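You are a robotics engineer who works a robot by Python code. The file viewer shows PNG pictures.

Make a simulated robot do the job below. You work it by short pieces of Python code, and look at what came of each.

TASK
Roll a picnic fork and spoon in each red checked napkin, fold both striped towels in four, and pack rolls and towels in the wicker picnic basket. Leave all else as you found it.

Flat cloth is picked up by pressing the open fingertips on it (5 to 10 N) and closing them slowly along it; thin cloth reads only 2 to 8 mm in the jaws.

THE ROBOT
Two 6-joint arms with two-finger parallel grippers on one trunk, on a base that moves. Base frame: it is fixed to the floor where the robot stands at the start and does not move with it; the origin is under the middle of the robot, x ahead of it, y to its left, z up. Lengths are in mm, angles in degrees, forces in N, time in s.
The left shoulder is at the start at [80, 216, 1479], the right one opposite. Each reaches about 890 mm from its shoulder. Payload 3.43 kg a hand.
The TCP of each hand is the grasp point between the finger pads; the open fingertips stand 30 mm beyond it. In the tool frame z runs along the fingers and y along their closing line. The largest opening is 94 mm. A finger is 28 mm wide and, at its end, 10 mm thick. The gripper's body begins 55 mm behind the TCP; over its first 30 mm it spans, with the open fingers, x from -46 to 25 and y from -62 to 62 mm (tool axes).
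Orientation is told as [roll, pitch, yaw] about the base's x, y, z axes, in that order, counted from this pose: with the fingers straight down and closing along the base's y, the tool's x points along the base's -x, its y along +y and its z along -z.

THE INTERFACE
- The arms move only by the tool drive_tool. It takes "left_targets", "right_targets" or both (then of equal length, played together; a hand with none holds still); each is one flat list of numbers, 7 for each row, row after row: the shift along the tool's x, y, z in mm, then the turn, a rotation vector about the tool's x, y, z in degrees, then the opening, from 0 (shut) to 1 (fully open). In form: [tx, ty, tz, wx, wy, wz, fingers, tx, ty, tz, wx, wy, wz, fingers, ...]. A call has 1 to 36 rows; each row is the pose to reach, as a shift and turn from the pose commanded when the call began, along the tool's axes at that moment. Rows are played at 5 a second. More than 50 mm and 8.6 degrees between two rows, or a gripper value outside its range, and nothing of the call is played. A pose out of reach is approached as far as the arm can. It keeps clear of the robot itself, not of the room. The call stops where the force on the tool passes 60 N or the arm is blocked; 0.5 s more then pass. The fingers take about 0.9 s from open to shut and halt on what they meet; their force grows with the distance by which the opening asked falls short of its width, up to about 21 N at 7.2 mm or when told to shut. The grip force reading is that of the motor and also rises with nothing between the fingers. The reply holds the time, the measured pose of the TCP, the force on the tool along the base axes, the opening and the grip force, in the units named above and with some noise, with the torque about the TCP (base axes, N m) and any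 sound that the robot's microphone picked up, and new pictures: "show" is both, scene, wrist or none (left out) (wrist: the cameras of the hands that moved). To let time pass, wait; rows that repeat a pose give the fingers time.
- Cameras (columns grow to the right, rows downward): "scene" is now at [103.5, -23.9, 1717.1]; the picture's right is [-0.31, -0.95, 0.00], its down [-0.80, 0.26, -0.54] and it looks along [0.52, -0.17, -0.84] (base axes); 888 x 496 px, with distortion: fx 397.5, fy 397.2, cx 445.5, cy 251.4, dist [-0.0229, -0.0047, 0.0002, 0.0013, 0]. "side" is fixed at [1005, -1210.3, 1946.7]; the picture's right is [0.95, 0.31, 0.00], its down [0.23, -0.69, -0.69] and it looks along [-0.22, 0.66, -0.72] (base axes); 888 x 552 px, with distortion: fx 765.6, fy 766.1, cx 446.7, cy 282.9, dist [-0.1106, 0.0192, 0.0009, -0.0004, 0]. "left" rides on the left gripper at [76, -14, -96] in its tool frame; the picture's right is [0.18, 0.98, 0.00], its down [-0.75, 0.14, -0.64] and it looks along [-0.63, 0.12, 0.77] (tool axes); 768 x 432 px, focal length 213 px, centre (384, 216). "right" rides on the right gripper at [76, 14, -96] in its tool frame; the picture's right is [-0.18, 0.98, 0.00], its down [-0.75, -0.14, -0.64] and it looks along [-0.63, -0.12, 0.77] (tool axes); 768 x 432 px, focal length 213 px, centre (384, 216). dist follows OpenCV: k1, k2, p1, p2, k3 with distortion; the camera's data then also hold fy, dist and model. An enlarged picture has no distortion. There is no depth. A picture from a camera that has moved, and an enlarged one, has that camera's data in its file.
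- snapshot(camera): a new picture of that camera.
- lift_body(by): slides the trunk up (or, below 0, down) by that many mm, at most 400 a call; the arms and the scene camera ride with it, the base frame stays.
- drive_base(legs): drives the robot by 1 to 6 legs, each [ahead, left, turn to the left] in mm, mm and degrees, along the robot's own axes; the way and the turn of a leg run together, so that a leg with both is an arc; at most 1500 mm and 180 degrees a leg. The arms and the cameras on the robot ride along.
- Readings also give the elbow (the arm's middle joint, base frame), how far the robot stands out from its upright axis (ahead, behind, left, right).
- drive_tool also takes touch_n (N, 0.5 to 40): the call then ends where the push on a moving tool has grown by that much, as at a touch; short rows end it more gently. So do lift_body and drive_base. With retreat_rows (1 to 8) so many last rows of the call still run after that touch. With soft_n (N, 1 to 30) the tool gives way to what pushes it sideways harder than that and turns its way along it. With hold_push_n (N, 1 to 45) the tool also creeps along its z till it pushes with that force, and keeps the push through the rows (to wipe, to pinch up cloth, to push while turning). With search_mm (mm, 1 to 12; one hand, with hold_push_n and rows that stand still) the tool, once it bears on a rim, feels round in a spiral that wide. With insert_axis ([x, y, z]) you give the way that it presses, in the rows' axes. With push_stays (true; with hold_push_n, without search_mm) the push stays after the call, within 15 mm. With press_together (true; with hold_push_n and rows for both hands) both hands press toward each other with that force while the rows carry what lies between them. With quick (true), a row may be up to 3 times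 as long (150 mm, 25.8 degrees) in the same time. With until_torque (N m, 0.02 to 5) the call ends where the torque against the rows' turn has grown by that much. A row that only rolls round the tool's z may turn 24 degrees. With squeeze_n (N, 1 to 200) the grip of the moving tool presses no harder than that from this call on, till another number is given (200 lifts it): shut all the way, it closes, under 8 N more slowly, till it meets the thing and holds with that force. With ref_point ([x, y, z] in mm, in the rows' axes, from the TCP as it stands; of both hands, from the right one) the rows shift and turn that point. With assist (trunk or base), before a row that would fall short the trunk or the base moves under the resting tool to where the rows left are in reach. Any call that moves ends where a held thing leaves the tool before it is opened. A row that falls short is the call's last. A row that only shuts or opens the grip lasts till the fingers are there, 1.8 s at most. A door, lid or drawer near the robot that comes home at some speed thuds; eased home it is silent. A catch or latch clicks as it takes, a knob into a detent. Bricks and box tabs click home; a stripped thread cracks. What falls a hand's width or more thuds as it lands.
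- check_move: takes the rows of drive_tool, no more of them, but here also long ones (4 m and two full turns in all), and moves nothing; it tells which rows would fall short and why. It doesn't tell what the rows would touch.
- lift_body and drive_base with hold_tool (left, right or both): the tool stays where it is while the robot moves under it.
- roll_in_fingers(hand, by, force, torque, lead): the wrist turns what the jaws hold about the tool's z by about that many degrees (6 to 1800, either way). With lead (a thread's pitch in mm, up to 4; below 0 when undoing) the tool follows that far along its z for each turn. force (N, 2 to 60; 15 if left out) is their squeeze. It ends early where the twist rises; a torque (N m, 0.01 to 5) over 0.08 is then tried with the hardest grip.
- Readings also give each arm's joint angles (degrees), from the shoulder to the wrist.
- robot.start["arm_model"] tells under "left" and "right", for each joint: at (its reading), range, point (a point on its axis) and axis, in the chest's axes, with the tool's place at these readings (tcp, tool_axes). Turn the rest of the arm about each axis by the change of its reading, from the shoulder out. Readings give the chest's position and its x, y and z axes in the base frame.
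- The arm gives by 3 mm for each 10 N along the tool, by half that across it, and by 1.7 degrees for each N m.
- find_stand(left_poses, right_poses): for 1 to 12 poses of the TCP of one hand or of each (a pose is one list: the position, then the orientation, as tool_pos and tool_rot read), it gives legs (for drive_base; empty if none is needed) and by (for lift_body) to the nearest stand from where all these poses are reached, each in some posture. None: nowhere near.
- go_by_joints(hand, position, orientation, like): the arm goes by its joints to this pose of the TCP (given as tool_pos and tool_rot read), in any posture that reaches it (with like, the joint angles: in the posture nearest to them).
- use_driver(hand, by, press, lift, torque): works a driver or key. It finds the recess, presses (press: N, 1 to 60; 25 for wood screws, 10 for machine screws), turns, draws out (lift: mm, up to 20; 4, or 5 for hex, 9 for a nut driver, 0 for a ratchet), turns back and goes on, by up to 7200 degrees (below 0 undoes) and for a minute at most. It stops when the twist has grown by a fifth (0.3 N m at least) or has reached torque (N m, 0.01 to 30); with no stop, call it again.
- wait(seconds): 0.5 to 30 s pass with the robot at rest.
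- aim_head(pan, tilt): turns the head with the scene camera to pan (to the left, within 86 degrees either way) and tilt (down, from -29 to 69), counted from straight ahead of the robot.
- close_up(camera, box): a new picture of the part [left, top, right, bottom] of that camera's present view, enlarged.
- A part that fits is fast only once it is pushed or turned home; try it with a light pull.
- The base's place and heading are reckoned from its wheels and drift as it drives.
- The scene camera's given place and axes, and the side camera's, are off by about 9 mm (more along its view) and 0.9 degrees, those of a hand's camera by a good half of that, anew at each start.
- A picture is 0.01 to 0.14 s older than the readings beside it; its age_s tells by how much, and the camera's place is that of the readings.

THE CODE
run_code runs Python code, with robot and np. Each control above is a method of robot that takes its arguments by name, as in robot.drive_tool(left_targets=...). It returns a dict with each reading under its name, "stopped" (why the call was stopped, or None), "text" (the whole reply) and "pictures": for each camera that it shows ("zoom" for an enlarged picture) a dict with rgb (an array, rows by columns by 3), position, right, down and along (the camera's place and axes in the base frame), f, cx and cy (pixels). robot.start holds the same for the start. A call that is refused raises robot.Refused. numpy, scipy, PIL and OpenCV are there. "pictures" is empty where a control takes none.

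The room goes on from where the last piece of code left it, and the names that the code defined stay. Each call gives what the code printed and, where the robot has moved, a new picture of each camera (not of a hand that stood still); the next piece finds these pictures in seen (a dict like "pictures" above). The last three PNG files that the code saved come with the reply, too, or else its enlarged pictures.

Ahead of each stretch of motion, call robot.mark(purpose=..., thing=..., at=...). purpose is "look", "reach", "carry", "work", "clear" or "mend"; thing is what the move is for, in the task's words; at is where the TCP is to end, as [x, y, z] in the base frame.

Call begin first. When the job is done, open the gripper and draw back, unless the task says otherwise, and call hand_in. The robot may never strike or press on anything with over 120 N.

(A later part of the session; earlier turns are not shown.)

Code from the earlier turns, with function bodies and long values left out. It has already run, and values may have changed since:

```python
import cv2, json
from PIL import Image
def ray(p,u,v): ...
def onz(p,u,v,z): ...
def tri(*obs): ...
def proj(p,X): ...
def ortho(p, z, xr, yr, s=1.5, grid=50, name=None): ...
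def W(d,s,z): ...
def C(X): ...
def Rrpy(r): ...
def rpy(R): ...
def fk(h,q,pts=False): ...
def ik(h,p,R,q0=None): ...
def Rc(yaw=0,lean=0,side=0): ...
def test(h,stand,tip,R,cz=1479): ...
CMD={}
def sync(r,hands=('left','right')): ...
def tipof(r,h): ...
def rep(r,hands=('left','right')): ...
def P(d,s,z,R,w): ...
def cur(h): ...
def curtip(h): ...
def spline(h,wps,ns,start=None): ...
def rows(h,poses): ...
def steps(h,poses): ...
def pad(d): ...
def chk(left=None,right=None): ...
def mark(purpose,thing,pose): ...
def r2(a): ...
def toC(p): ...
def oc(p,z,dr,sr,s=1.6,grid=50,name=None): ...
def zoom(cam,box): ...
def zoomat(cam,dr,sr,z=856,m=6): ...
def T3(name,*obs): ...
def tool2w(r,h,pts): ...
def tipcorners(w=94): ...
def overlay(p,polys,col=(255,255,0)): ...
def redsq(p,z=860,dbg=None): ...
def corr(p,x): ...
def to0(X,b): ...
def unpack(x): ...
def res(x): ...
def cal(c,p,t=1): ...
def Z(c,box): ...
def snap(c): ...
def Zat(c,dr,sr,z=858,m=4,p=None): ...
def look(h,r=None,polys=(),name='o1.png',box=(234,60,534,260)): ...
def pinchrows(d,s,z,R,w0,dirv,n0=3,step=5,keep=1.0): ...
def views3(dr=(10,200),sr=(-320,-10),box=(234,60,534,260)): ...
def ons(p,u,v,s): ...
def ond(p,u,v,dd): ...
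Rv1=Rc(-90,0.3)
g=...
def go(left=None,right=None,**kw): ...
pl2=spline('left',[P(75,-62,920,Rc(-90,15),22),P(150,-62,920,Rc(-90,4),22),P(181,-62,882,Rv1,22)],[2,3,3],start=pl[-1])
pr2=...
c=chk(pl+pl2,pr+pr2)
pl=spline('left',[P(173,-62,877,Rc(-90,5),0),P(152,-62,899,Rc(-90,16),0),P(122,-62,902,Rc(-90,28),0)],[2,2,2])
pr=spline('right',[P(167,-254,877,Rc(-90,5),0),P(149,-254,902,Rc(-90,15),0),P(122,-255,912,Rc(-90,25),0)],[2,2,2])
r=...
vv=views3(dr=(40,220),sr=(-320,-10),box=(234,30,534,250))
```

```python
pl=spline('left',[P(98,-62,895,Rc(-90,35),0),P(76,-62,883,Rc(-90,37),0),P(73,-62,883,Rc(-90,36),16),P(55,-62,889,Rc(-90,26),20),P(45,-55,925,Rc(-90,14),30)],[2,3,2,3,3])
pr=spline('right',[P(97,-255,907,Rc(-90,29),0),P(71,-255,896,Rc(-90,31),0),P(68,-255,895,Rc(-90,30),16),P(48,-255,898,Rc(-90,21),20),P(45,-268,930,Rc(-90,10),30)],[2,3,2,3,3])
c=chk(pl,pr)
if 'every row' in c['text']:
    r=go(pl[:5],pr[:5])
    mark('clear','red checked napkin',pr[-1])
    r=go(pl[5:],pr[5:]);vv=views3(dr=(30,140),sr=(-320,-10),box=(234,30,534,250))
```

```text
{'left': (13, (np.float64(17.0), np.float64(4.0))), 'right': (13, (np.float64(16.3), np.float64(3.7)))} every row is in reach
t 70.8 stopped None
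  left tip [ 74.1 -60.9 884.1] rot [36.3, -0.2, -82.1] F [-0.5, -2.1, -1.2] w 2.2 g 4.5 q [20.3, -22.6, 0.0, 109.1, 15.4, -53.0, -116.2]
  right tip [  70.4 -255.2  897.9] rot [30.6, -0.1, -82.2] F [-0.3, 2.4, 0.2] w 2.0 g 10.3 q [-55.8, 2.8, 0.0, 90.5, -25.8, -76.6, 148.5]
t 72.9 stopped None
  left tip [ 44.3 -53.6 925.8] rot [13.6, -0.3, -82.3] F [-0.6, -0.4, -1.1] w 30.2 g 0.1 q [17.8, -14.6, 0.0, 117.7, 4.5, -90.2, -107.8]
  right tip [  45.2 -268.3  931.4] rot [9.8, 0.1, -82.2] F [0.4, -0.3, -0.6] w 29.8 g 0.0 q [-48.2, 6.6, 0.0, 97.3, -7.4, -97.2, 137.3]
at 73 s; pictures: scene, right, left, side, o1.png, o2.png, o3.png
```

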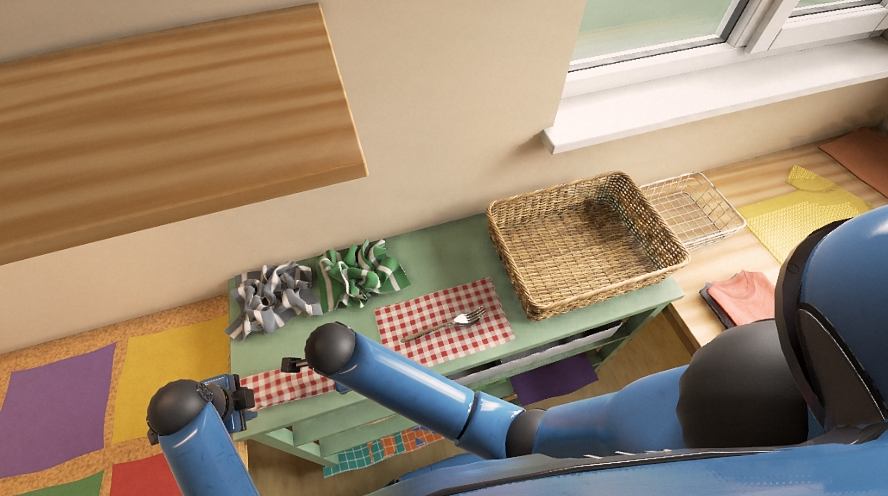

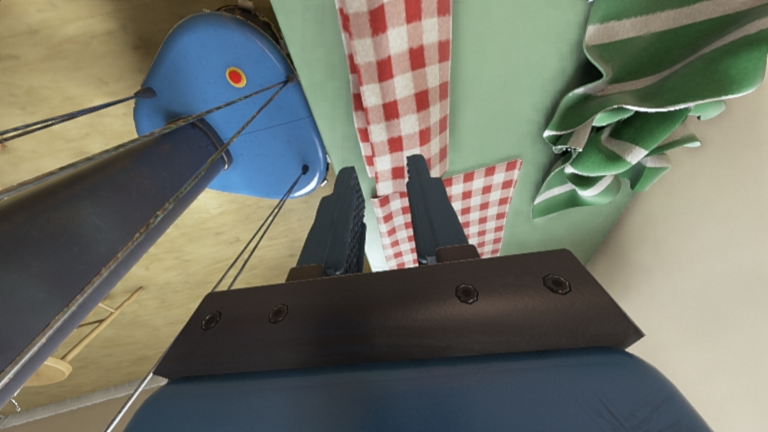

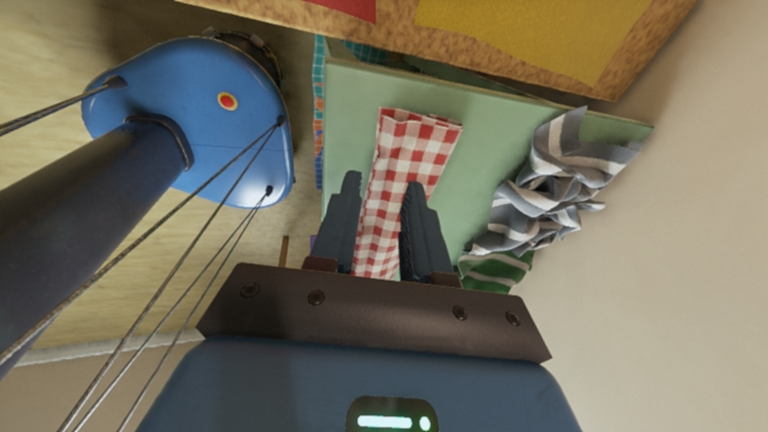

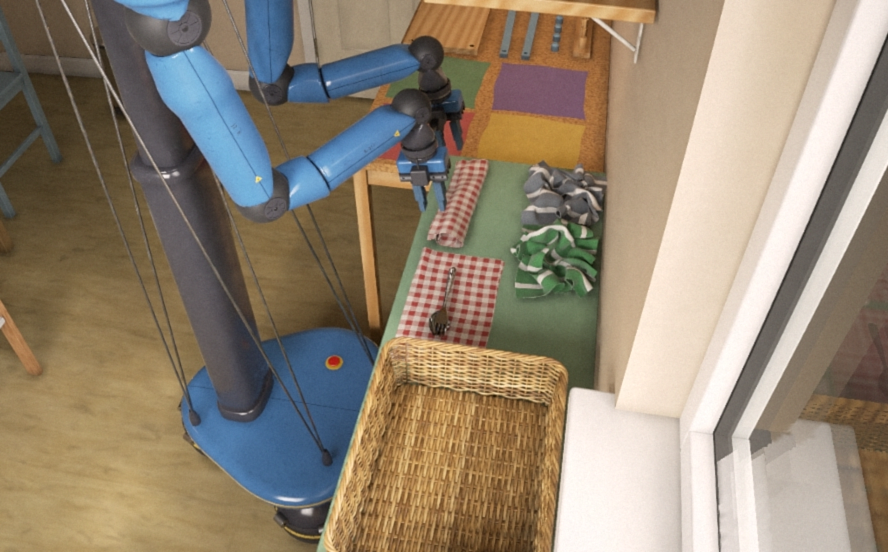

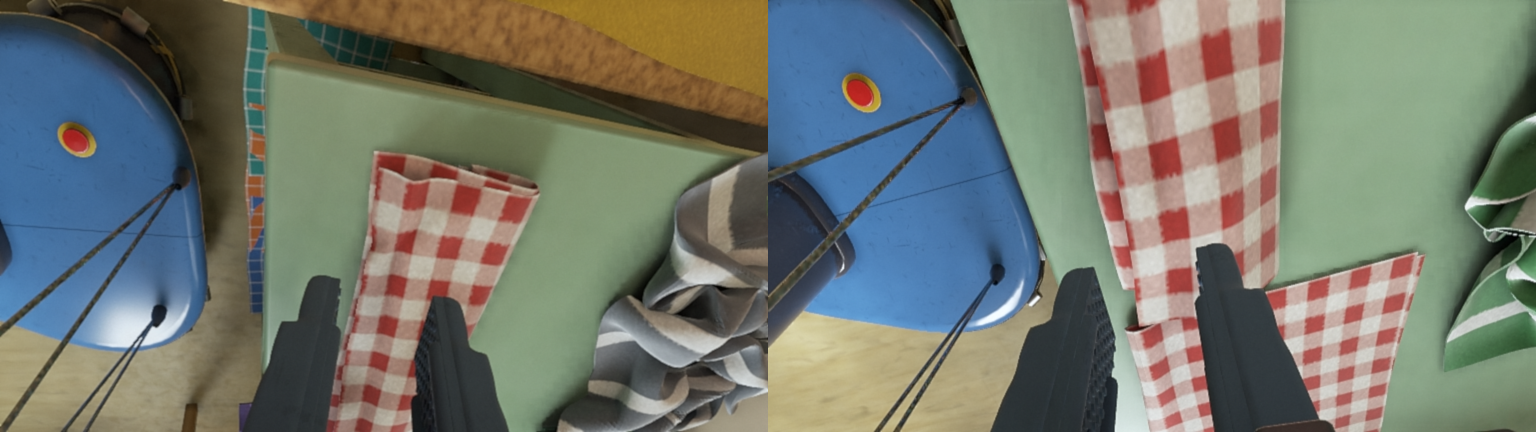

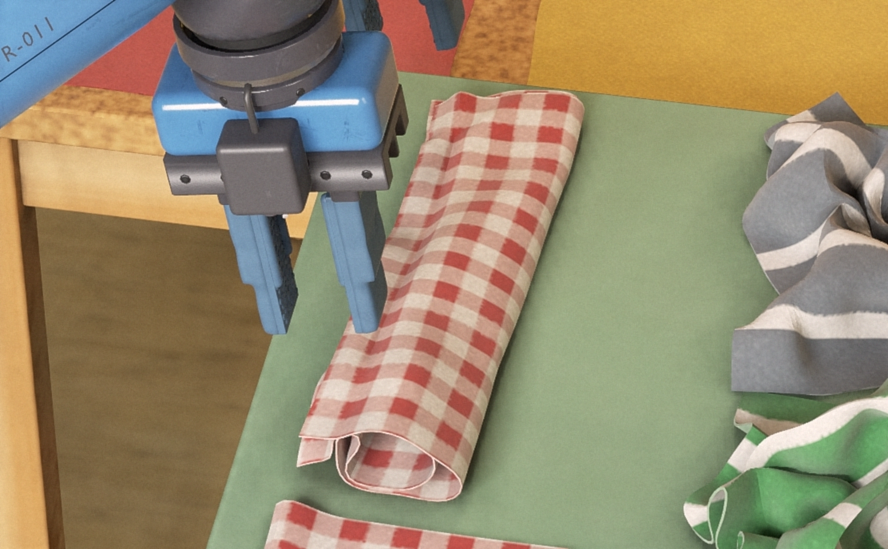

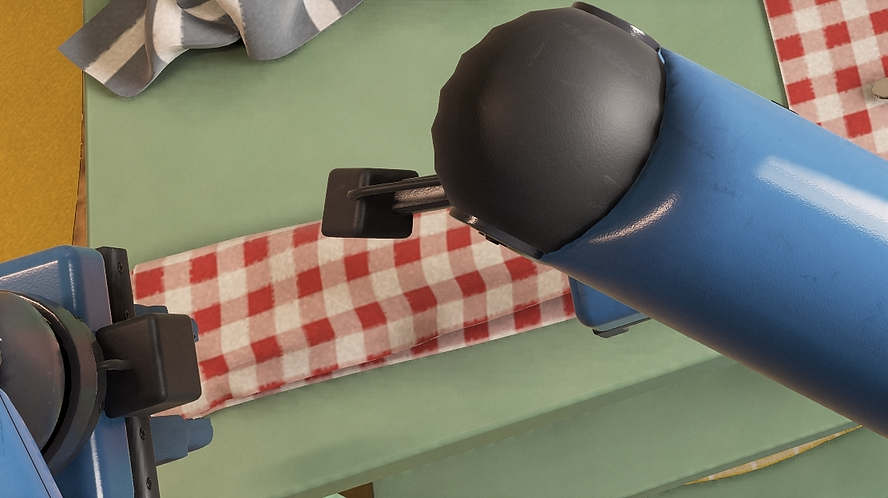

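```python
def xsec(p,s,dr,zr,k=8,grid=10):
    """picture rectified onto the upright plane at s: right = +d, up = +z"""
    q=toC(p);M=np.array([[0,0,1.],[-1,0,0],[0,-1,0]])  # new x=z, y=-d, z=-s
    q2=dict(q);q2['position']=M@q['position']
    for kk in('right','down','along'): q2[kk]=M@q[kk]
    return ortho(q2,-s,zr,(-dr[1],-dr[0]),k,grid)
g=Zat('side',(30,130),(-315,-270),z=[860,900]);Image.fromarray(xsec(g,-307,(25,135),(850,915))).save('o1.png')
zl=Z('left',(360,85,488,157));Image.fromarray(zl['rgb']).save('o2.png')
a=oc(snap('left'),868,(0,150),(-150,10),4,25);b=oc(snap('right'),872,(0,150),(-340,-140),4,25);Image.fromarray(np.hstack([a,b])).save('o3.png')
```

```text
at 73 s; pictures: o1.png, o2.png, o3.png
```

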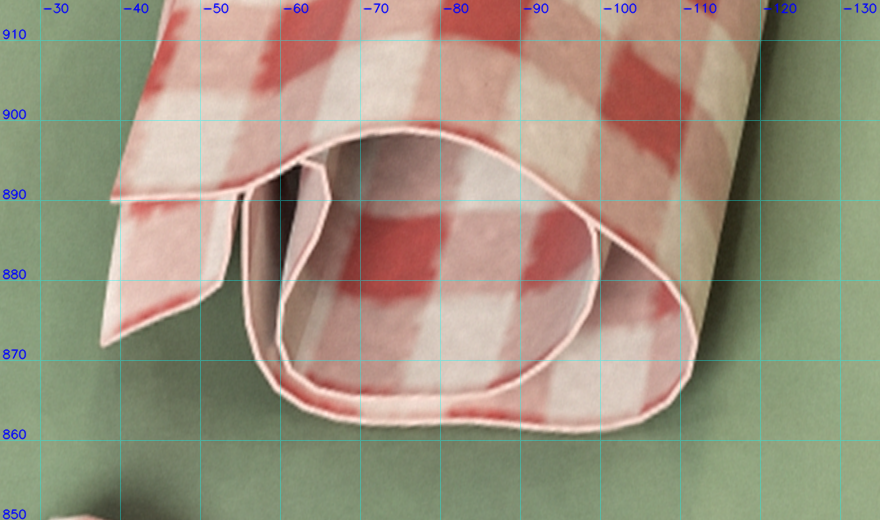

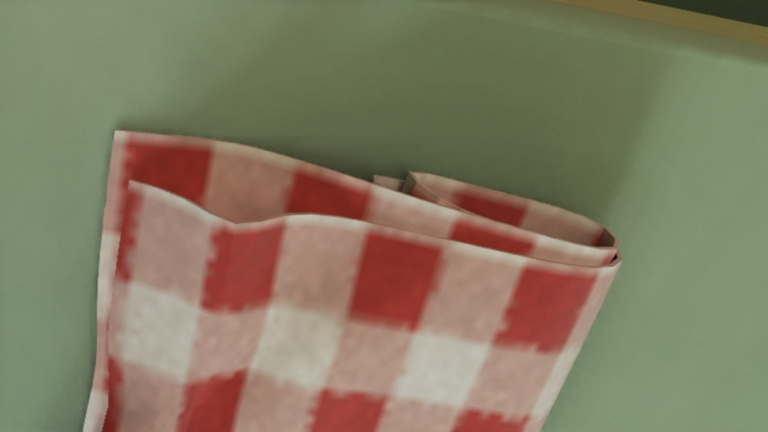

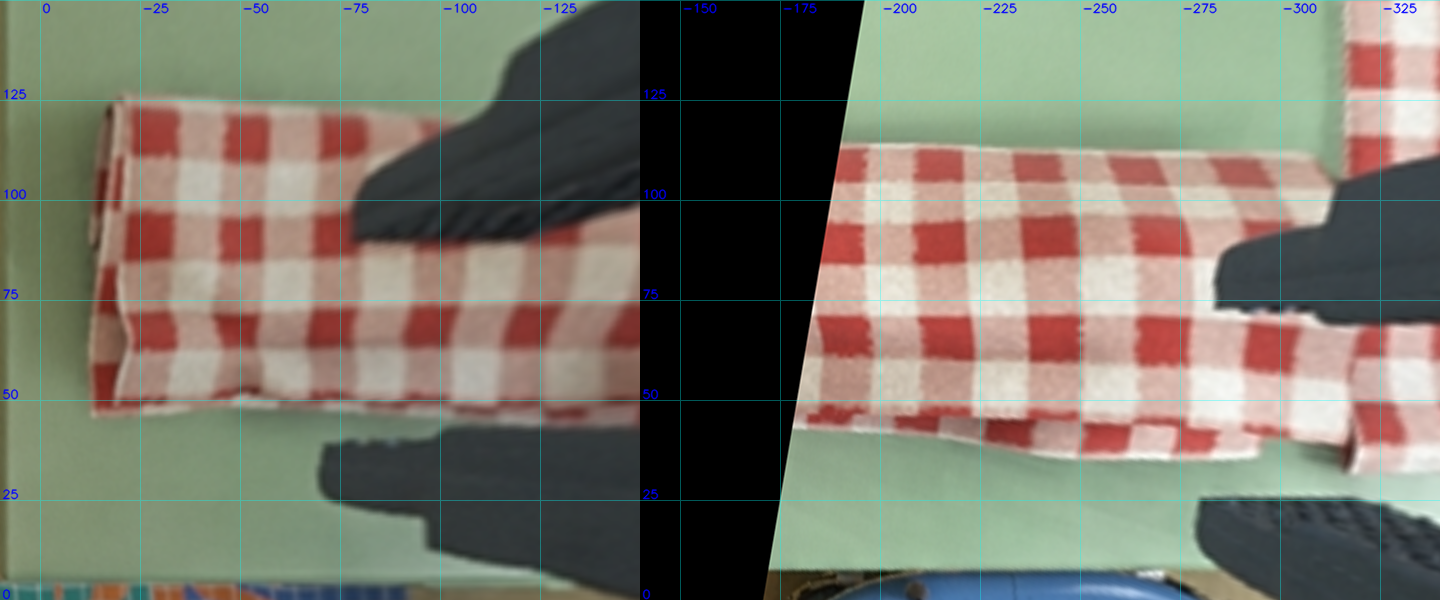

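```python
ps=snap('scene');pd=snap('side')
Tg1=Zat('scene',(200,400),(-440,-180),z=[860,900],p=ps);Tg2=Zat('side',(200,400),(-440,-180),z=[860,900],p=pd)
Ty1=Zat('scene',(200,400),(-220,25),z=[860,900],p=ps);Ty2=Zat('side',(200,400),(-220,25),z=[860,900],p=pd)
def stack(ps,name):
    Image.fromarray(np.vstack([p['rgb'] for p in ps])).save(name)
stack([Tg1,Tg2],'o1.png');stack([Ty1,Ty2],'o2.png')
zr=Z('right',(520,0,768,230));zl=Z('left',(440,90,680,300));stack([zr,zl],'o3.png')
```

```text
at 73 s; pictures: o1.png, o2.png, o3.png
```

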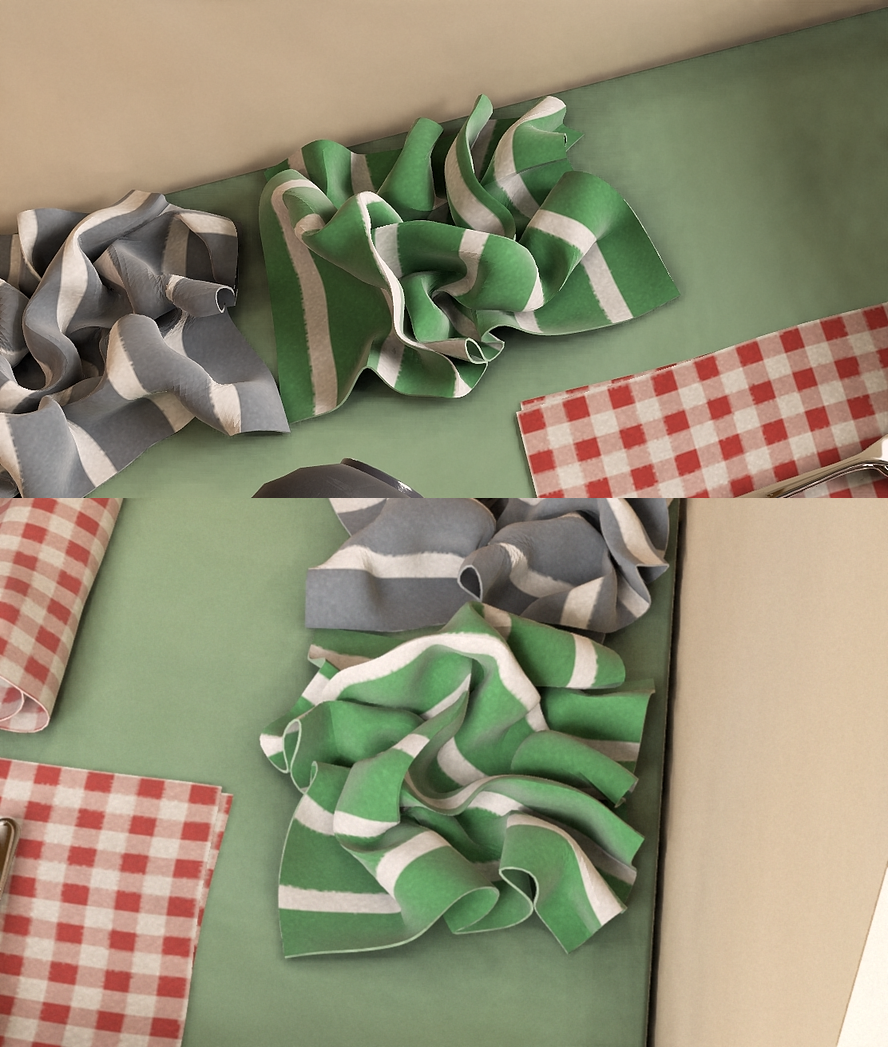

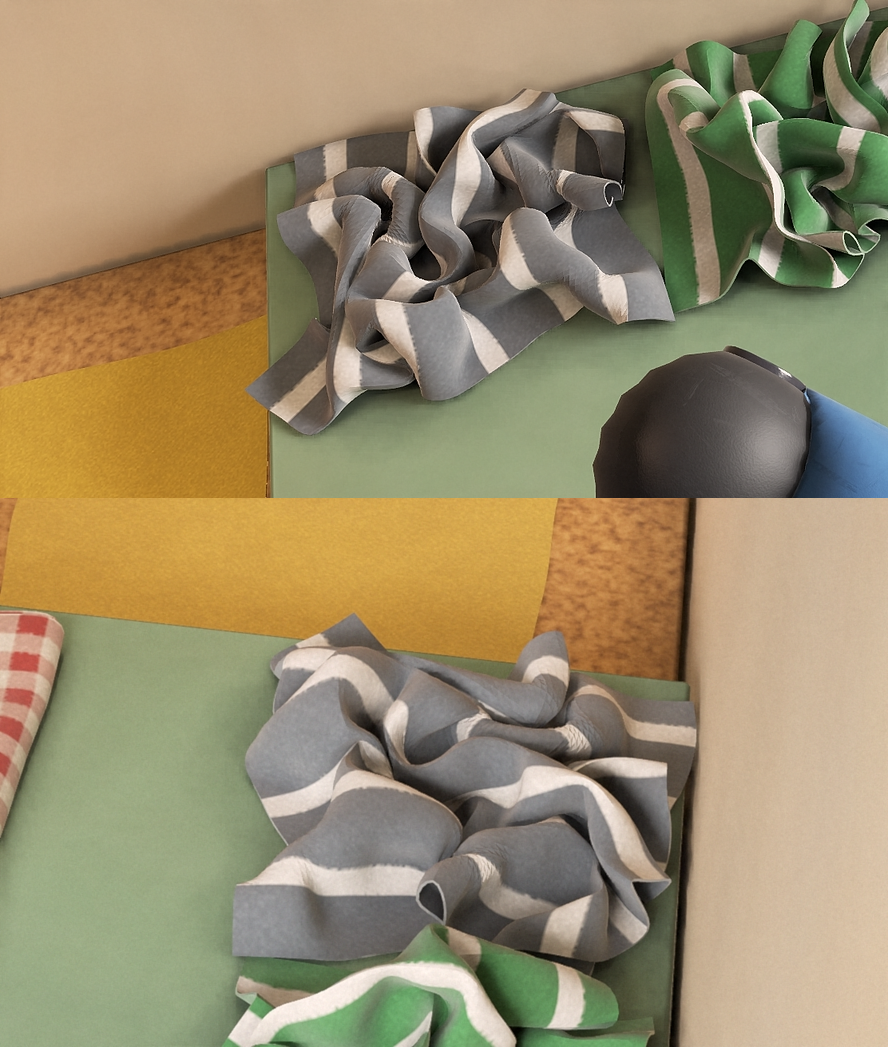

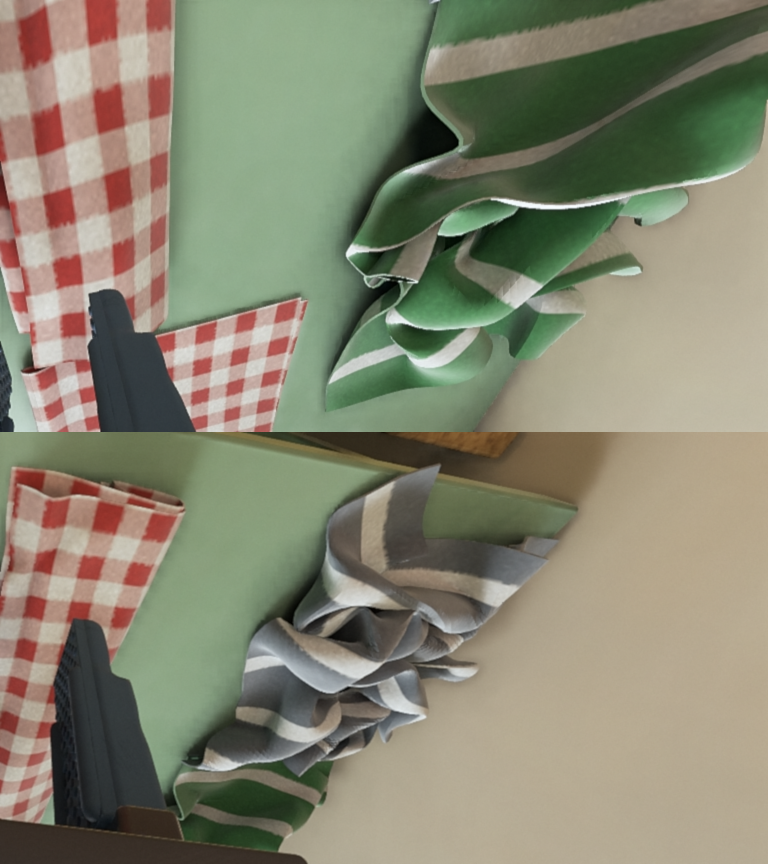

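```python
def trial(dl,dr_,ln,z=875):
    gl=P(98,-70,863,Rc(-93),50);gr=P(84,-222,863,Rc(-93),66)
    pl=[gl,P(dl+20,-70,z+25,Rc(-90,ln),10),P(dl,-70,z,Rc(-90,ln),10)];pr=[gr,P(dr_+20,-222,z+25,Rc(-90,ln),10),P(dr_,-222,z,Rc(-90,ln),10)]
    r=robot.check_move(left_targets=rows('left',pl),right_targets=rows('right',pr));print(dl,ln,r['text'][:330])
for d_,ln in[(100,40),(100,45),(120,45),(120,50),(140,50),(140,55)]: trial(d_,d_,ln)
# height of the roll at the heads
ps=snap('right');g=Zat('side',(30,130),(-310,-130),z=[860,900]);zr=Z('right',(320,0,500,200))
Image.fromarray(g['rgb']).save('o1.png');Image.fromarray(zr['rgb']).save('o2.png')
```

```text
100 40 right hand would fall short: row 3 (row 3: the arm would meet the robot's body; short by 21.0 mm and 0.0 degrees; no clear posture reaches the last pose from here; it does with the base 0.0 mm ahead and 100.0 to the left; it does with the tool turned by [-2.0, 15.0, 0.0] degrees about the base axes; with assist the robot looks f
100 45 right hand would fall short: row 2, 3 (row 2: the arm would meet the robot's body; short by 3.0 mm and 4.0 degrees; no clear posture reaches the last pose from here; it does with the base 0.0 mm ahead and 100.0 to the left; it does with the tool turned by [-2.0, 15.0, 0.0] degrees about the base axes; with assist the robot looks
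120 45 right hand would fall short: row 3 (row 3: the arm would meet the robot's body; short by 15.0 mm and 0.0 degrees; no clear posture reaches the last pose from here; it does with the base 0.0 mm ahead and 100.0 to the left; it does with the tool turned by [-2.0, 15.0, 0.0] degrees about the base axes; with assist the robot looks f
120 50 right hand would fall short: row 3 (row 3: the arm would meet the robot's body; short by 31.0 mm and 1.0 degrees; no clear posture reaches the last pose from here; it does with the base 0.0 mm ahead and 100.0 to the left; it does with the tool turned by [-2.0, 15.0, 0.0] degrees about the base axes; with assist the robot looks f
140 50 right hand would fall short: row 3 (row 3: the arm would meet the robot's body; short by 4.0 mm and 0.0 degrees; no clear posture reaches the last pose from here; it does with the base 0.0 mm ahead and 100.0 to the left; it does with the tool turned by [-2.0, 15.0, 0.0] degrees about the base axes; with assist the robot looks fo
140 55 right hand would fall short: row 3 (row 3: the arm would meet the robot's body; short by 24.0 mm and 0.0 degrees; no clear posture reaches the last pose from here; it does with the base 0.0 mm ahead and 100.0 to the left; it does with the tool turned by [-2.0, 15.0, 0.0] degrees about the base axes; with assist the robot looks f
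at 73 s; pictures: scene, side, o1.png, o2.png
```

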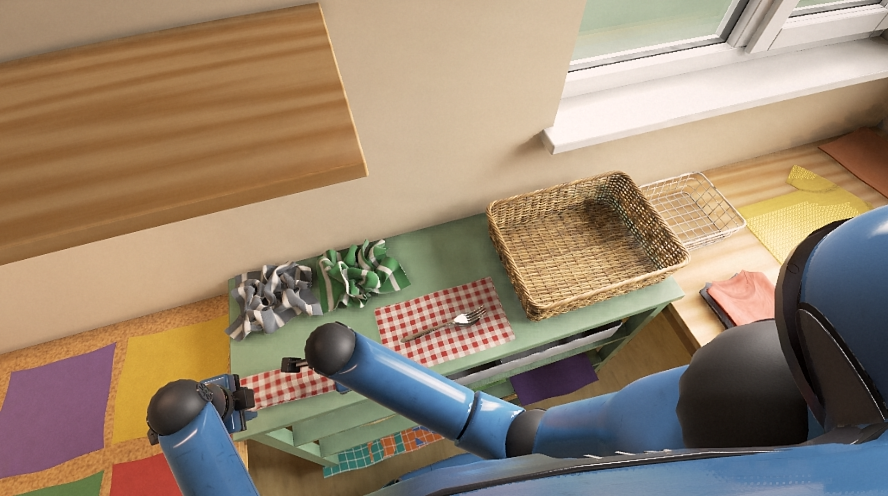

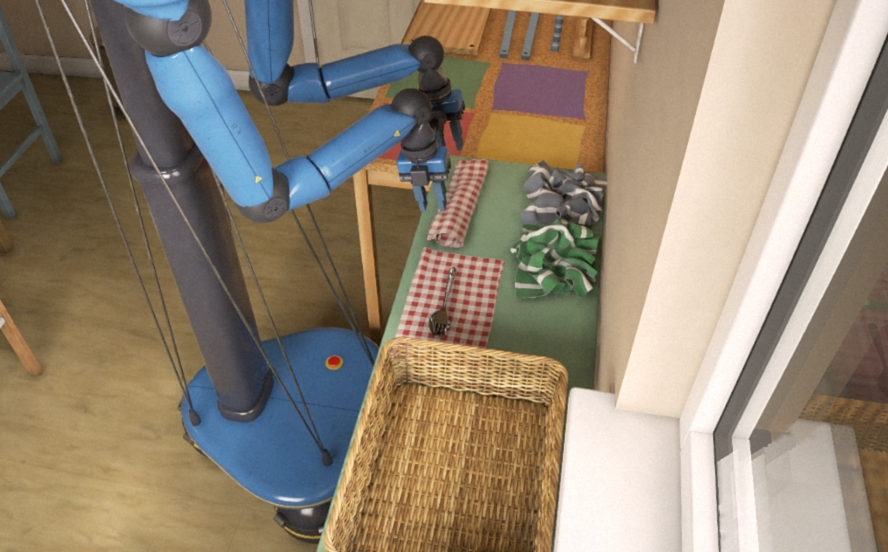

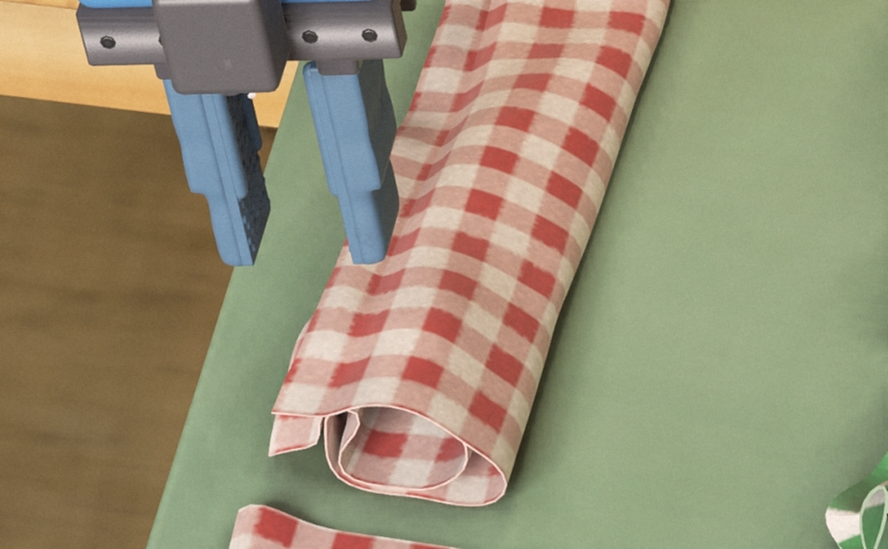

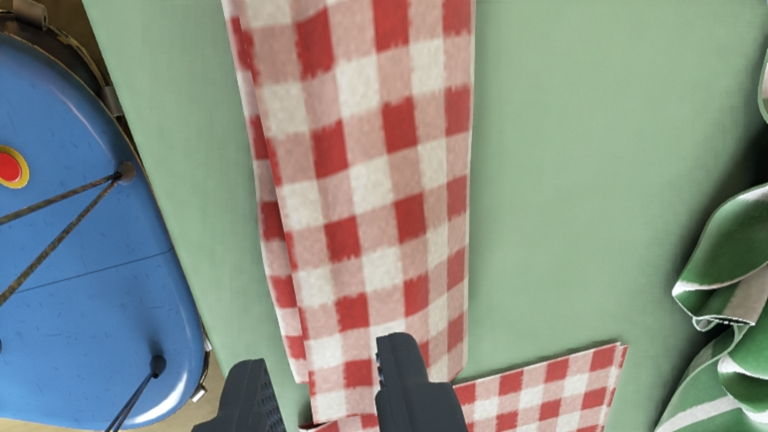

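```python
def redc(p,amin=120):
    g=cv2.GaussianBlur(p['rgb'].astype(float),(0,0),1.5)
    m=(g[...,1]/(g[...,0]+1)<0.53)&(g[...,0]>60)&(g[...,2]/(g[...,1]+1)>0.7)
    m=cv2.morphologyEx(m.astype(np.uint8),cv2.MORPH_OPEN,np.ones((5,5),np.uint8))
    n,lab,st,cen=cv2.connectedComponentsWithStats(m)
    return [cen[i] for i in range(1,n) if st[i,4]>amin]
def cloud(p1,p2,box,tol=1.2):
    out=[]
    for a in redc(p1):
        for b in redc(p2):
            X,e=tri((p1,*a),(p2,*b));X=C(X)
            if e[0]<tol and all(box[i][0]<X[i]<box[i][1] for i in range(3)): out.append((*X,e[0]))
    return np.array(sorted(out,key=lambda x:(round(x[0]/15),x[1])))
gs=Zat('side',(30,130),(-310,-10),z=[860,900]);ks=Zat('scene',(30,130),(-310,-10),z=[860,900]);zl=Z('left',(330,90,490,280))
print(cloud(zr,g,[(35,125),(-310,-150),(859,905)]))
print(cloud(ks,gs,[(35,130),(-250,-10),(859,900)],0.9))
```

```text
[[  59.7 -300.8  904.1    0.1]
 [  83.9 -261.7  894.1    0.1]
 [  84.9 -237.8  890.6    0.3]
 [  84.9 -213.9  886.1    0.4]
 [  85.1 -191.4  884.8    0.2]
 [ 105.1 -237.9  877.9    0.2]
 [ 106.6 -214.5  876.1    0.4]
 [ 106.8 -192.4  876.4    0. ]]
[[  85.5 -167.4  883.3    0.6]
 [  87.1 -143.6  881.5    0.7]
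 [  89.7  -74.1  870.     0.5]
 [  88.7  -50.9  870.5    0.6]
 [ 112.4  -50.4  871.7    0.7]
 [ 112.4  -26.8  873.7    0.7]
 [ 113.1  -96.9  872.6    0.8]]
at 73 s; pictures: 213_zoom.png, 215_zoom.png, 216_zoom.png
```

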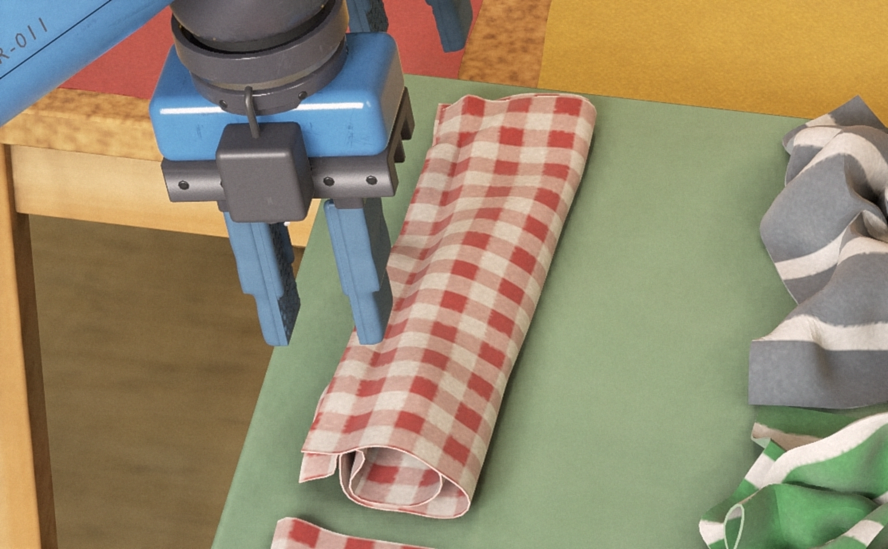

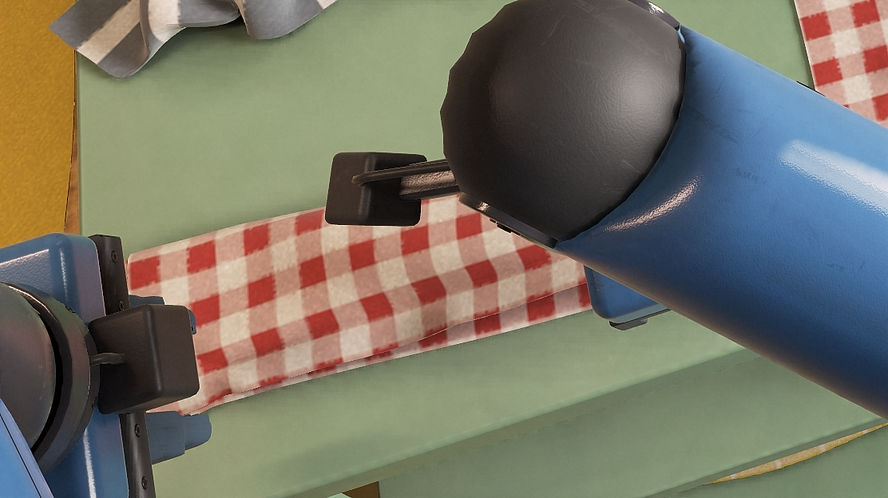

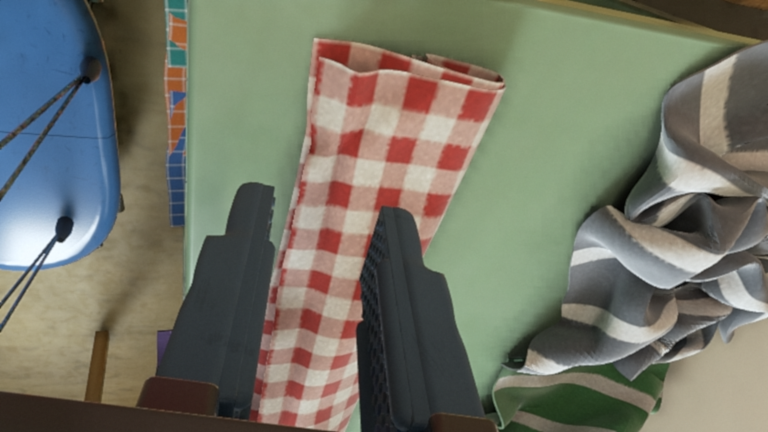

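```python
Rt=Rc(-96,0)
mark('reach','napkin roll',P(84,-232,864,Rt,63))
pl=spline('left',[P(88,-76,905,Rc(-95,3),50),P(100,-82,885,Rt,52),P(100,-82,864,Rt,52)],[3,2,3])
pr=spline('right',[P(76,-240,915,Rc(-95,3),60),P(83,-232,897,Rt,63),P(84,-232,864,Rt,63)],[3,2,3])
c=chk(pl,pr)
if 'every row' in c['text']:
    r=go(pl,pr);vv=views3(dr=(30,140),sr=(-320,-130),box=(234,30,534,250))
```

```text
{'left': (8, (np.float64(22.2), np.float64(4.0))), 'right': (8, (np.float64(18.9), np.float64(2.9)))} every row is in reach
t 75.2 stopped None
  left tip [ 99.  -80.6 864.5] rot [-0.5, 0.0, -88.3] F [0.8, -0.5, -1.2] w 52.8 g 0.0 q [8.0, 1.3, 0.0, 92.2, -0.1, -94.0, -104.6]
  right tip [  84.  -232.3  864.8] rot [-0.3, 0.0, -88.3] F [-0.5, 0.1, 0.1] w 61.8 g 0.1 q [-43.9, 20.5, 0.0, 66.7, 0.2, -87.4, 140.5]
at 75 s; pictures: scene, right, left, side, o1.png, o2.png, o3.png
```

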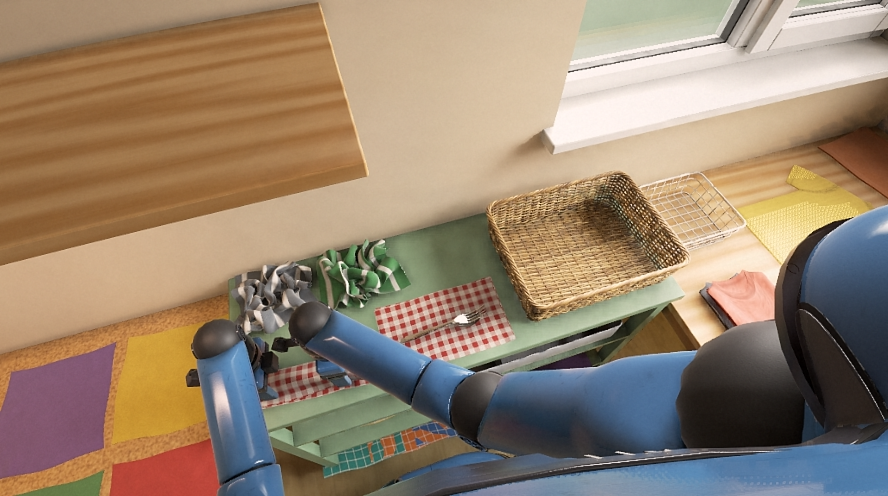

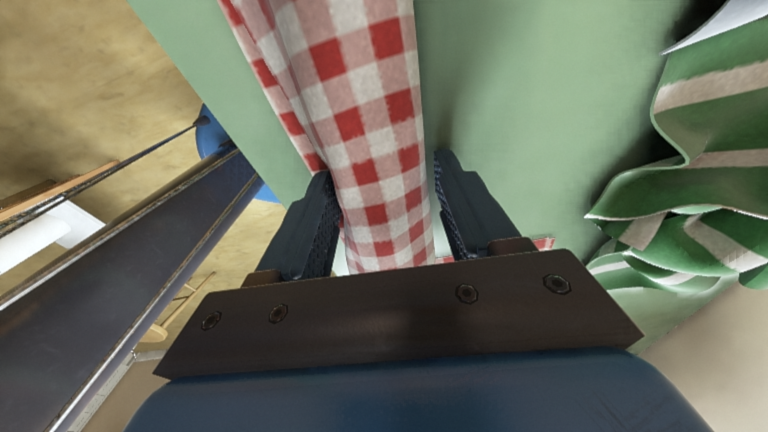

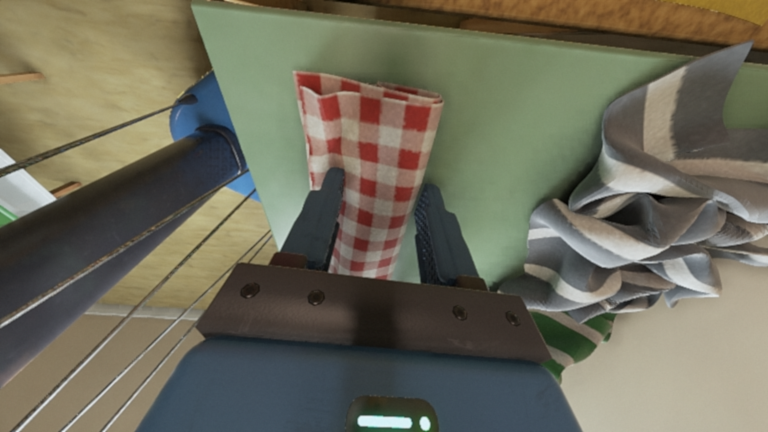

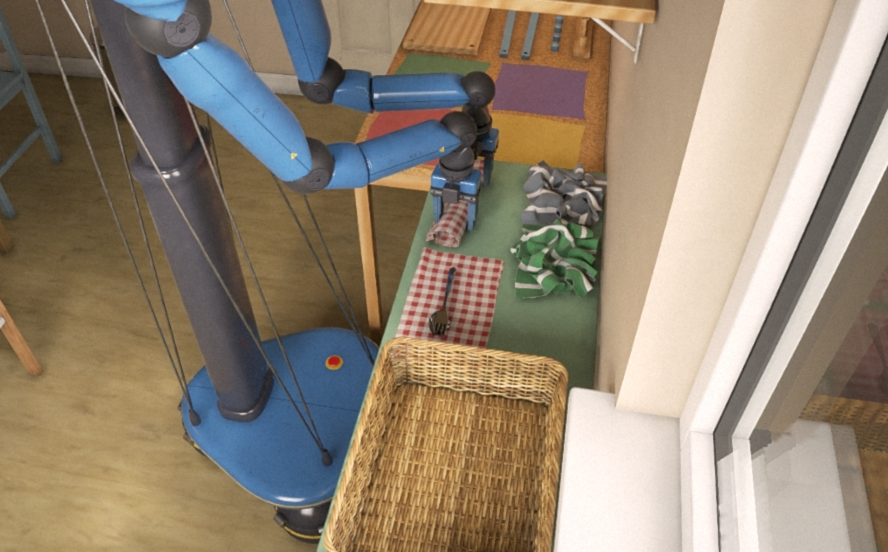

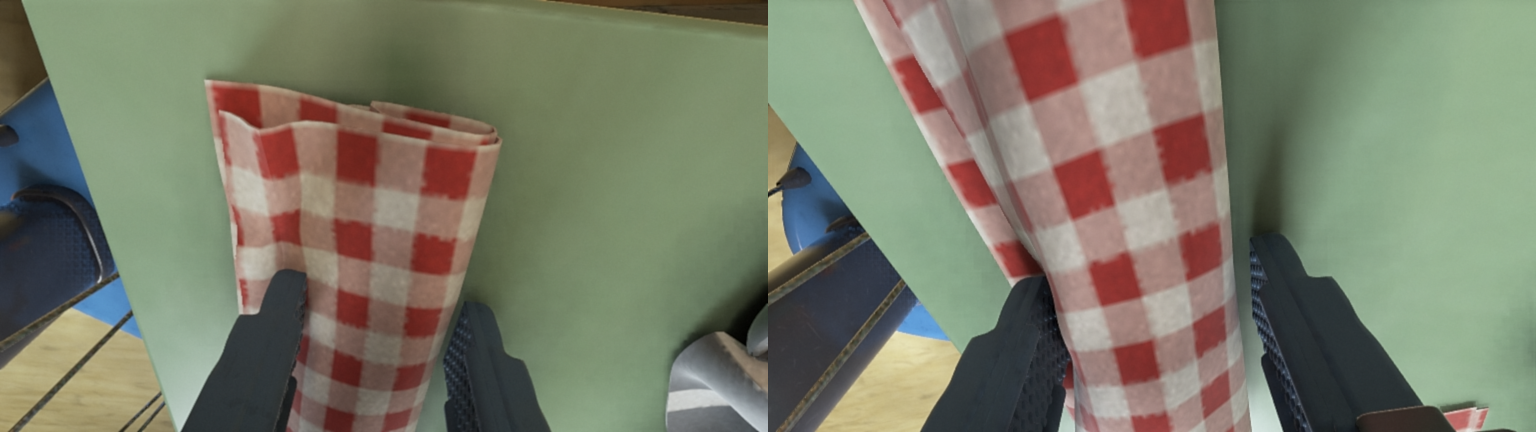

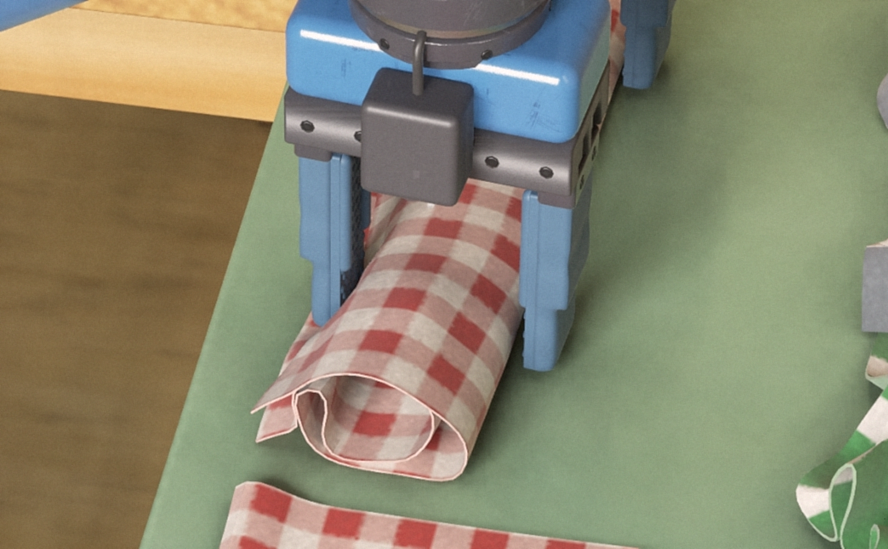

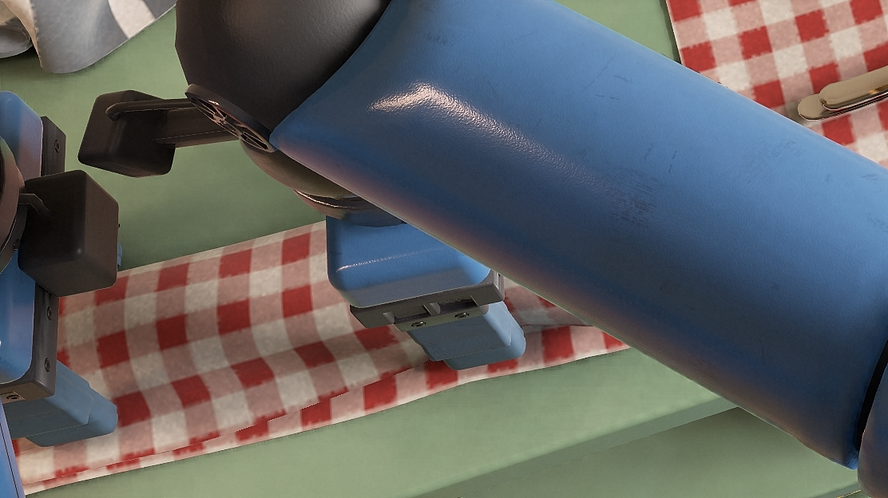

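```python
pl=[P(100,-82,863,Rt,w) for w in(44,36,28,20,0,0)]
pr=[P(84-k,-232,863.5,Rt,w) for k,w in zip((0,1,2,3,4,4),(57,52,47,42,0,0))]
r=go(pl,pr,squeeze_n=9)
vv=views3(dr=(30,140),sr=(-320,-130),box=(234,30,534,250))
```

```text
t 77.5 stopped None
  left tip [ 98.2 -80.8 864.5] rot [-0.7, -0.1, -88.4] F [0.1, -0.7, 1.9] w 17.8 g 2.5 q [8.0, 1.4, 0.0, 92.0, -0.1, -94.1, -104.7]
  right tip [  79.8 -231.9  865. ] rot [-0.2, 0.2, -88.4] F [0.2, 0.0, 0.2] w 34.2 g 0.2 q [-44.2, 20.0, 0.0, 67.5, 0.3, -87.5, 140.8]
at 79 s; pictures: scene, right, left, side, o1.png, o2.png, o3.png
```

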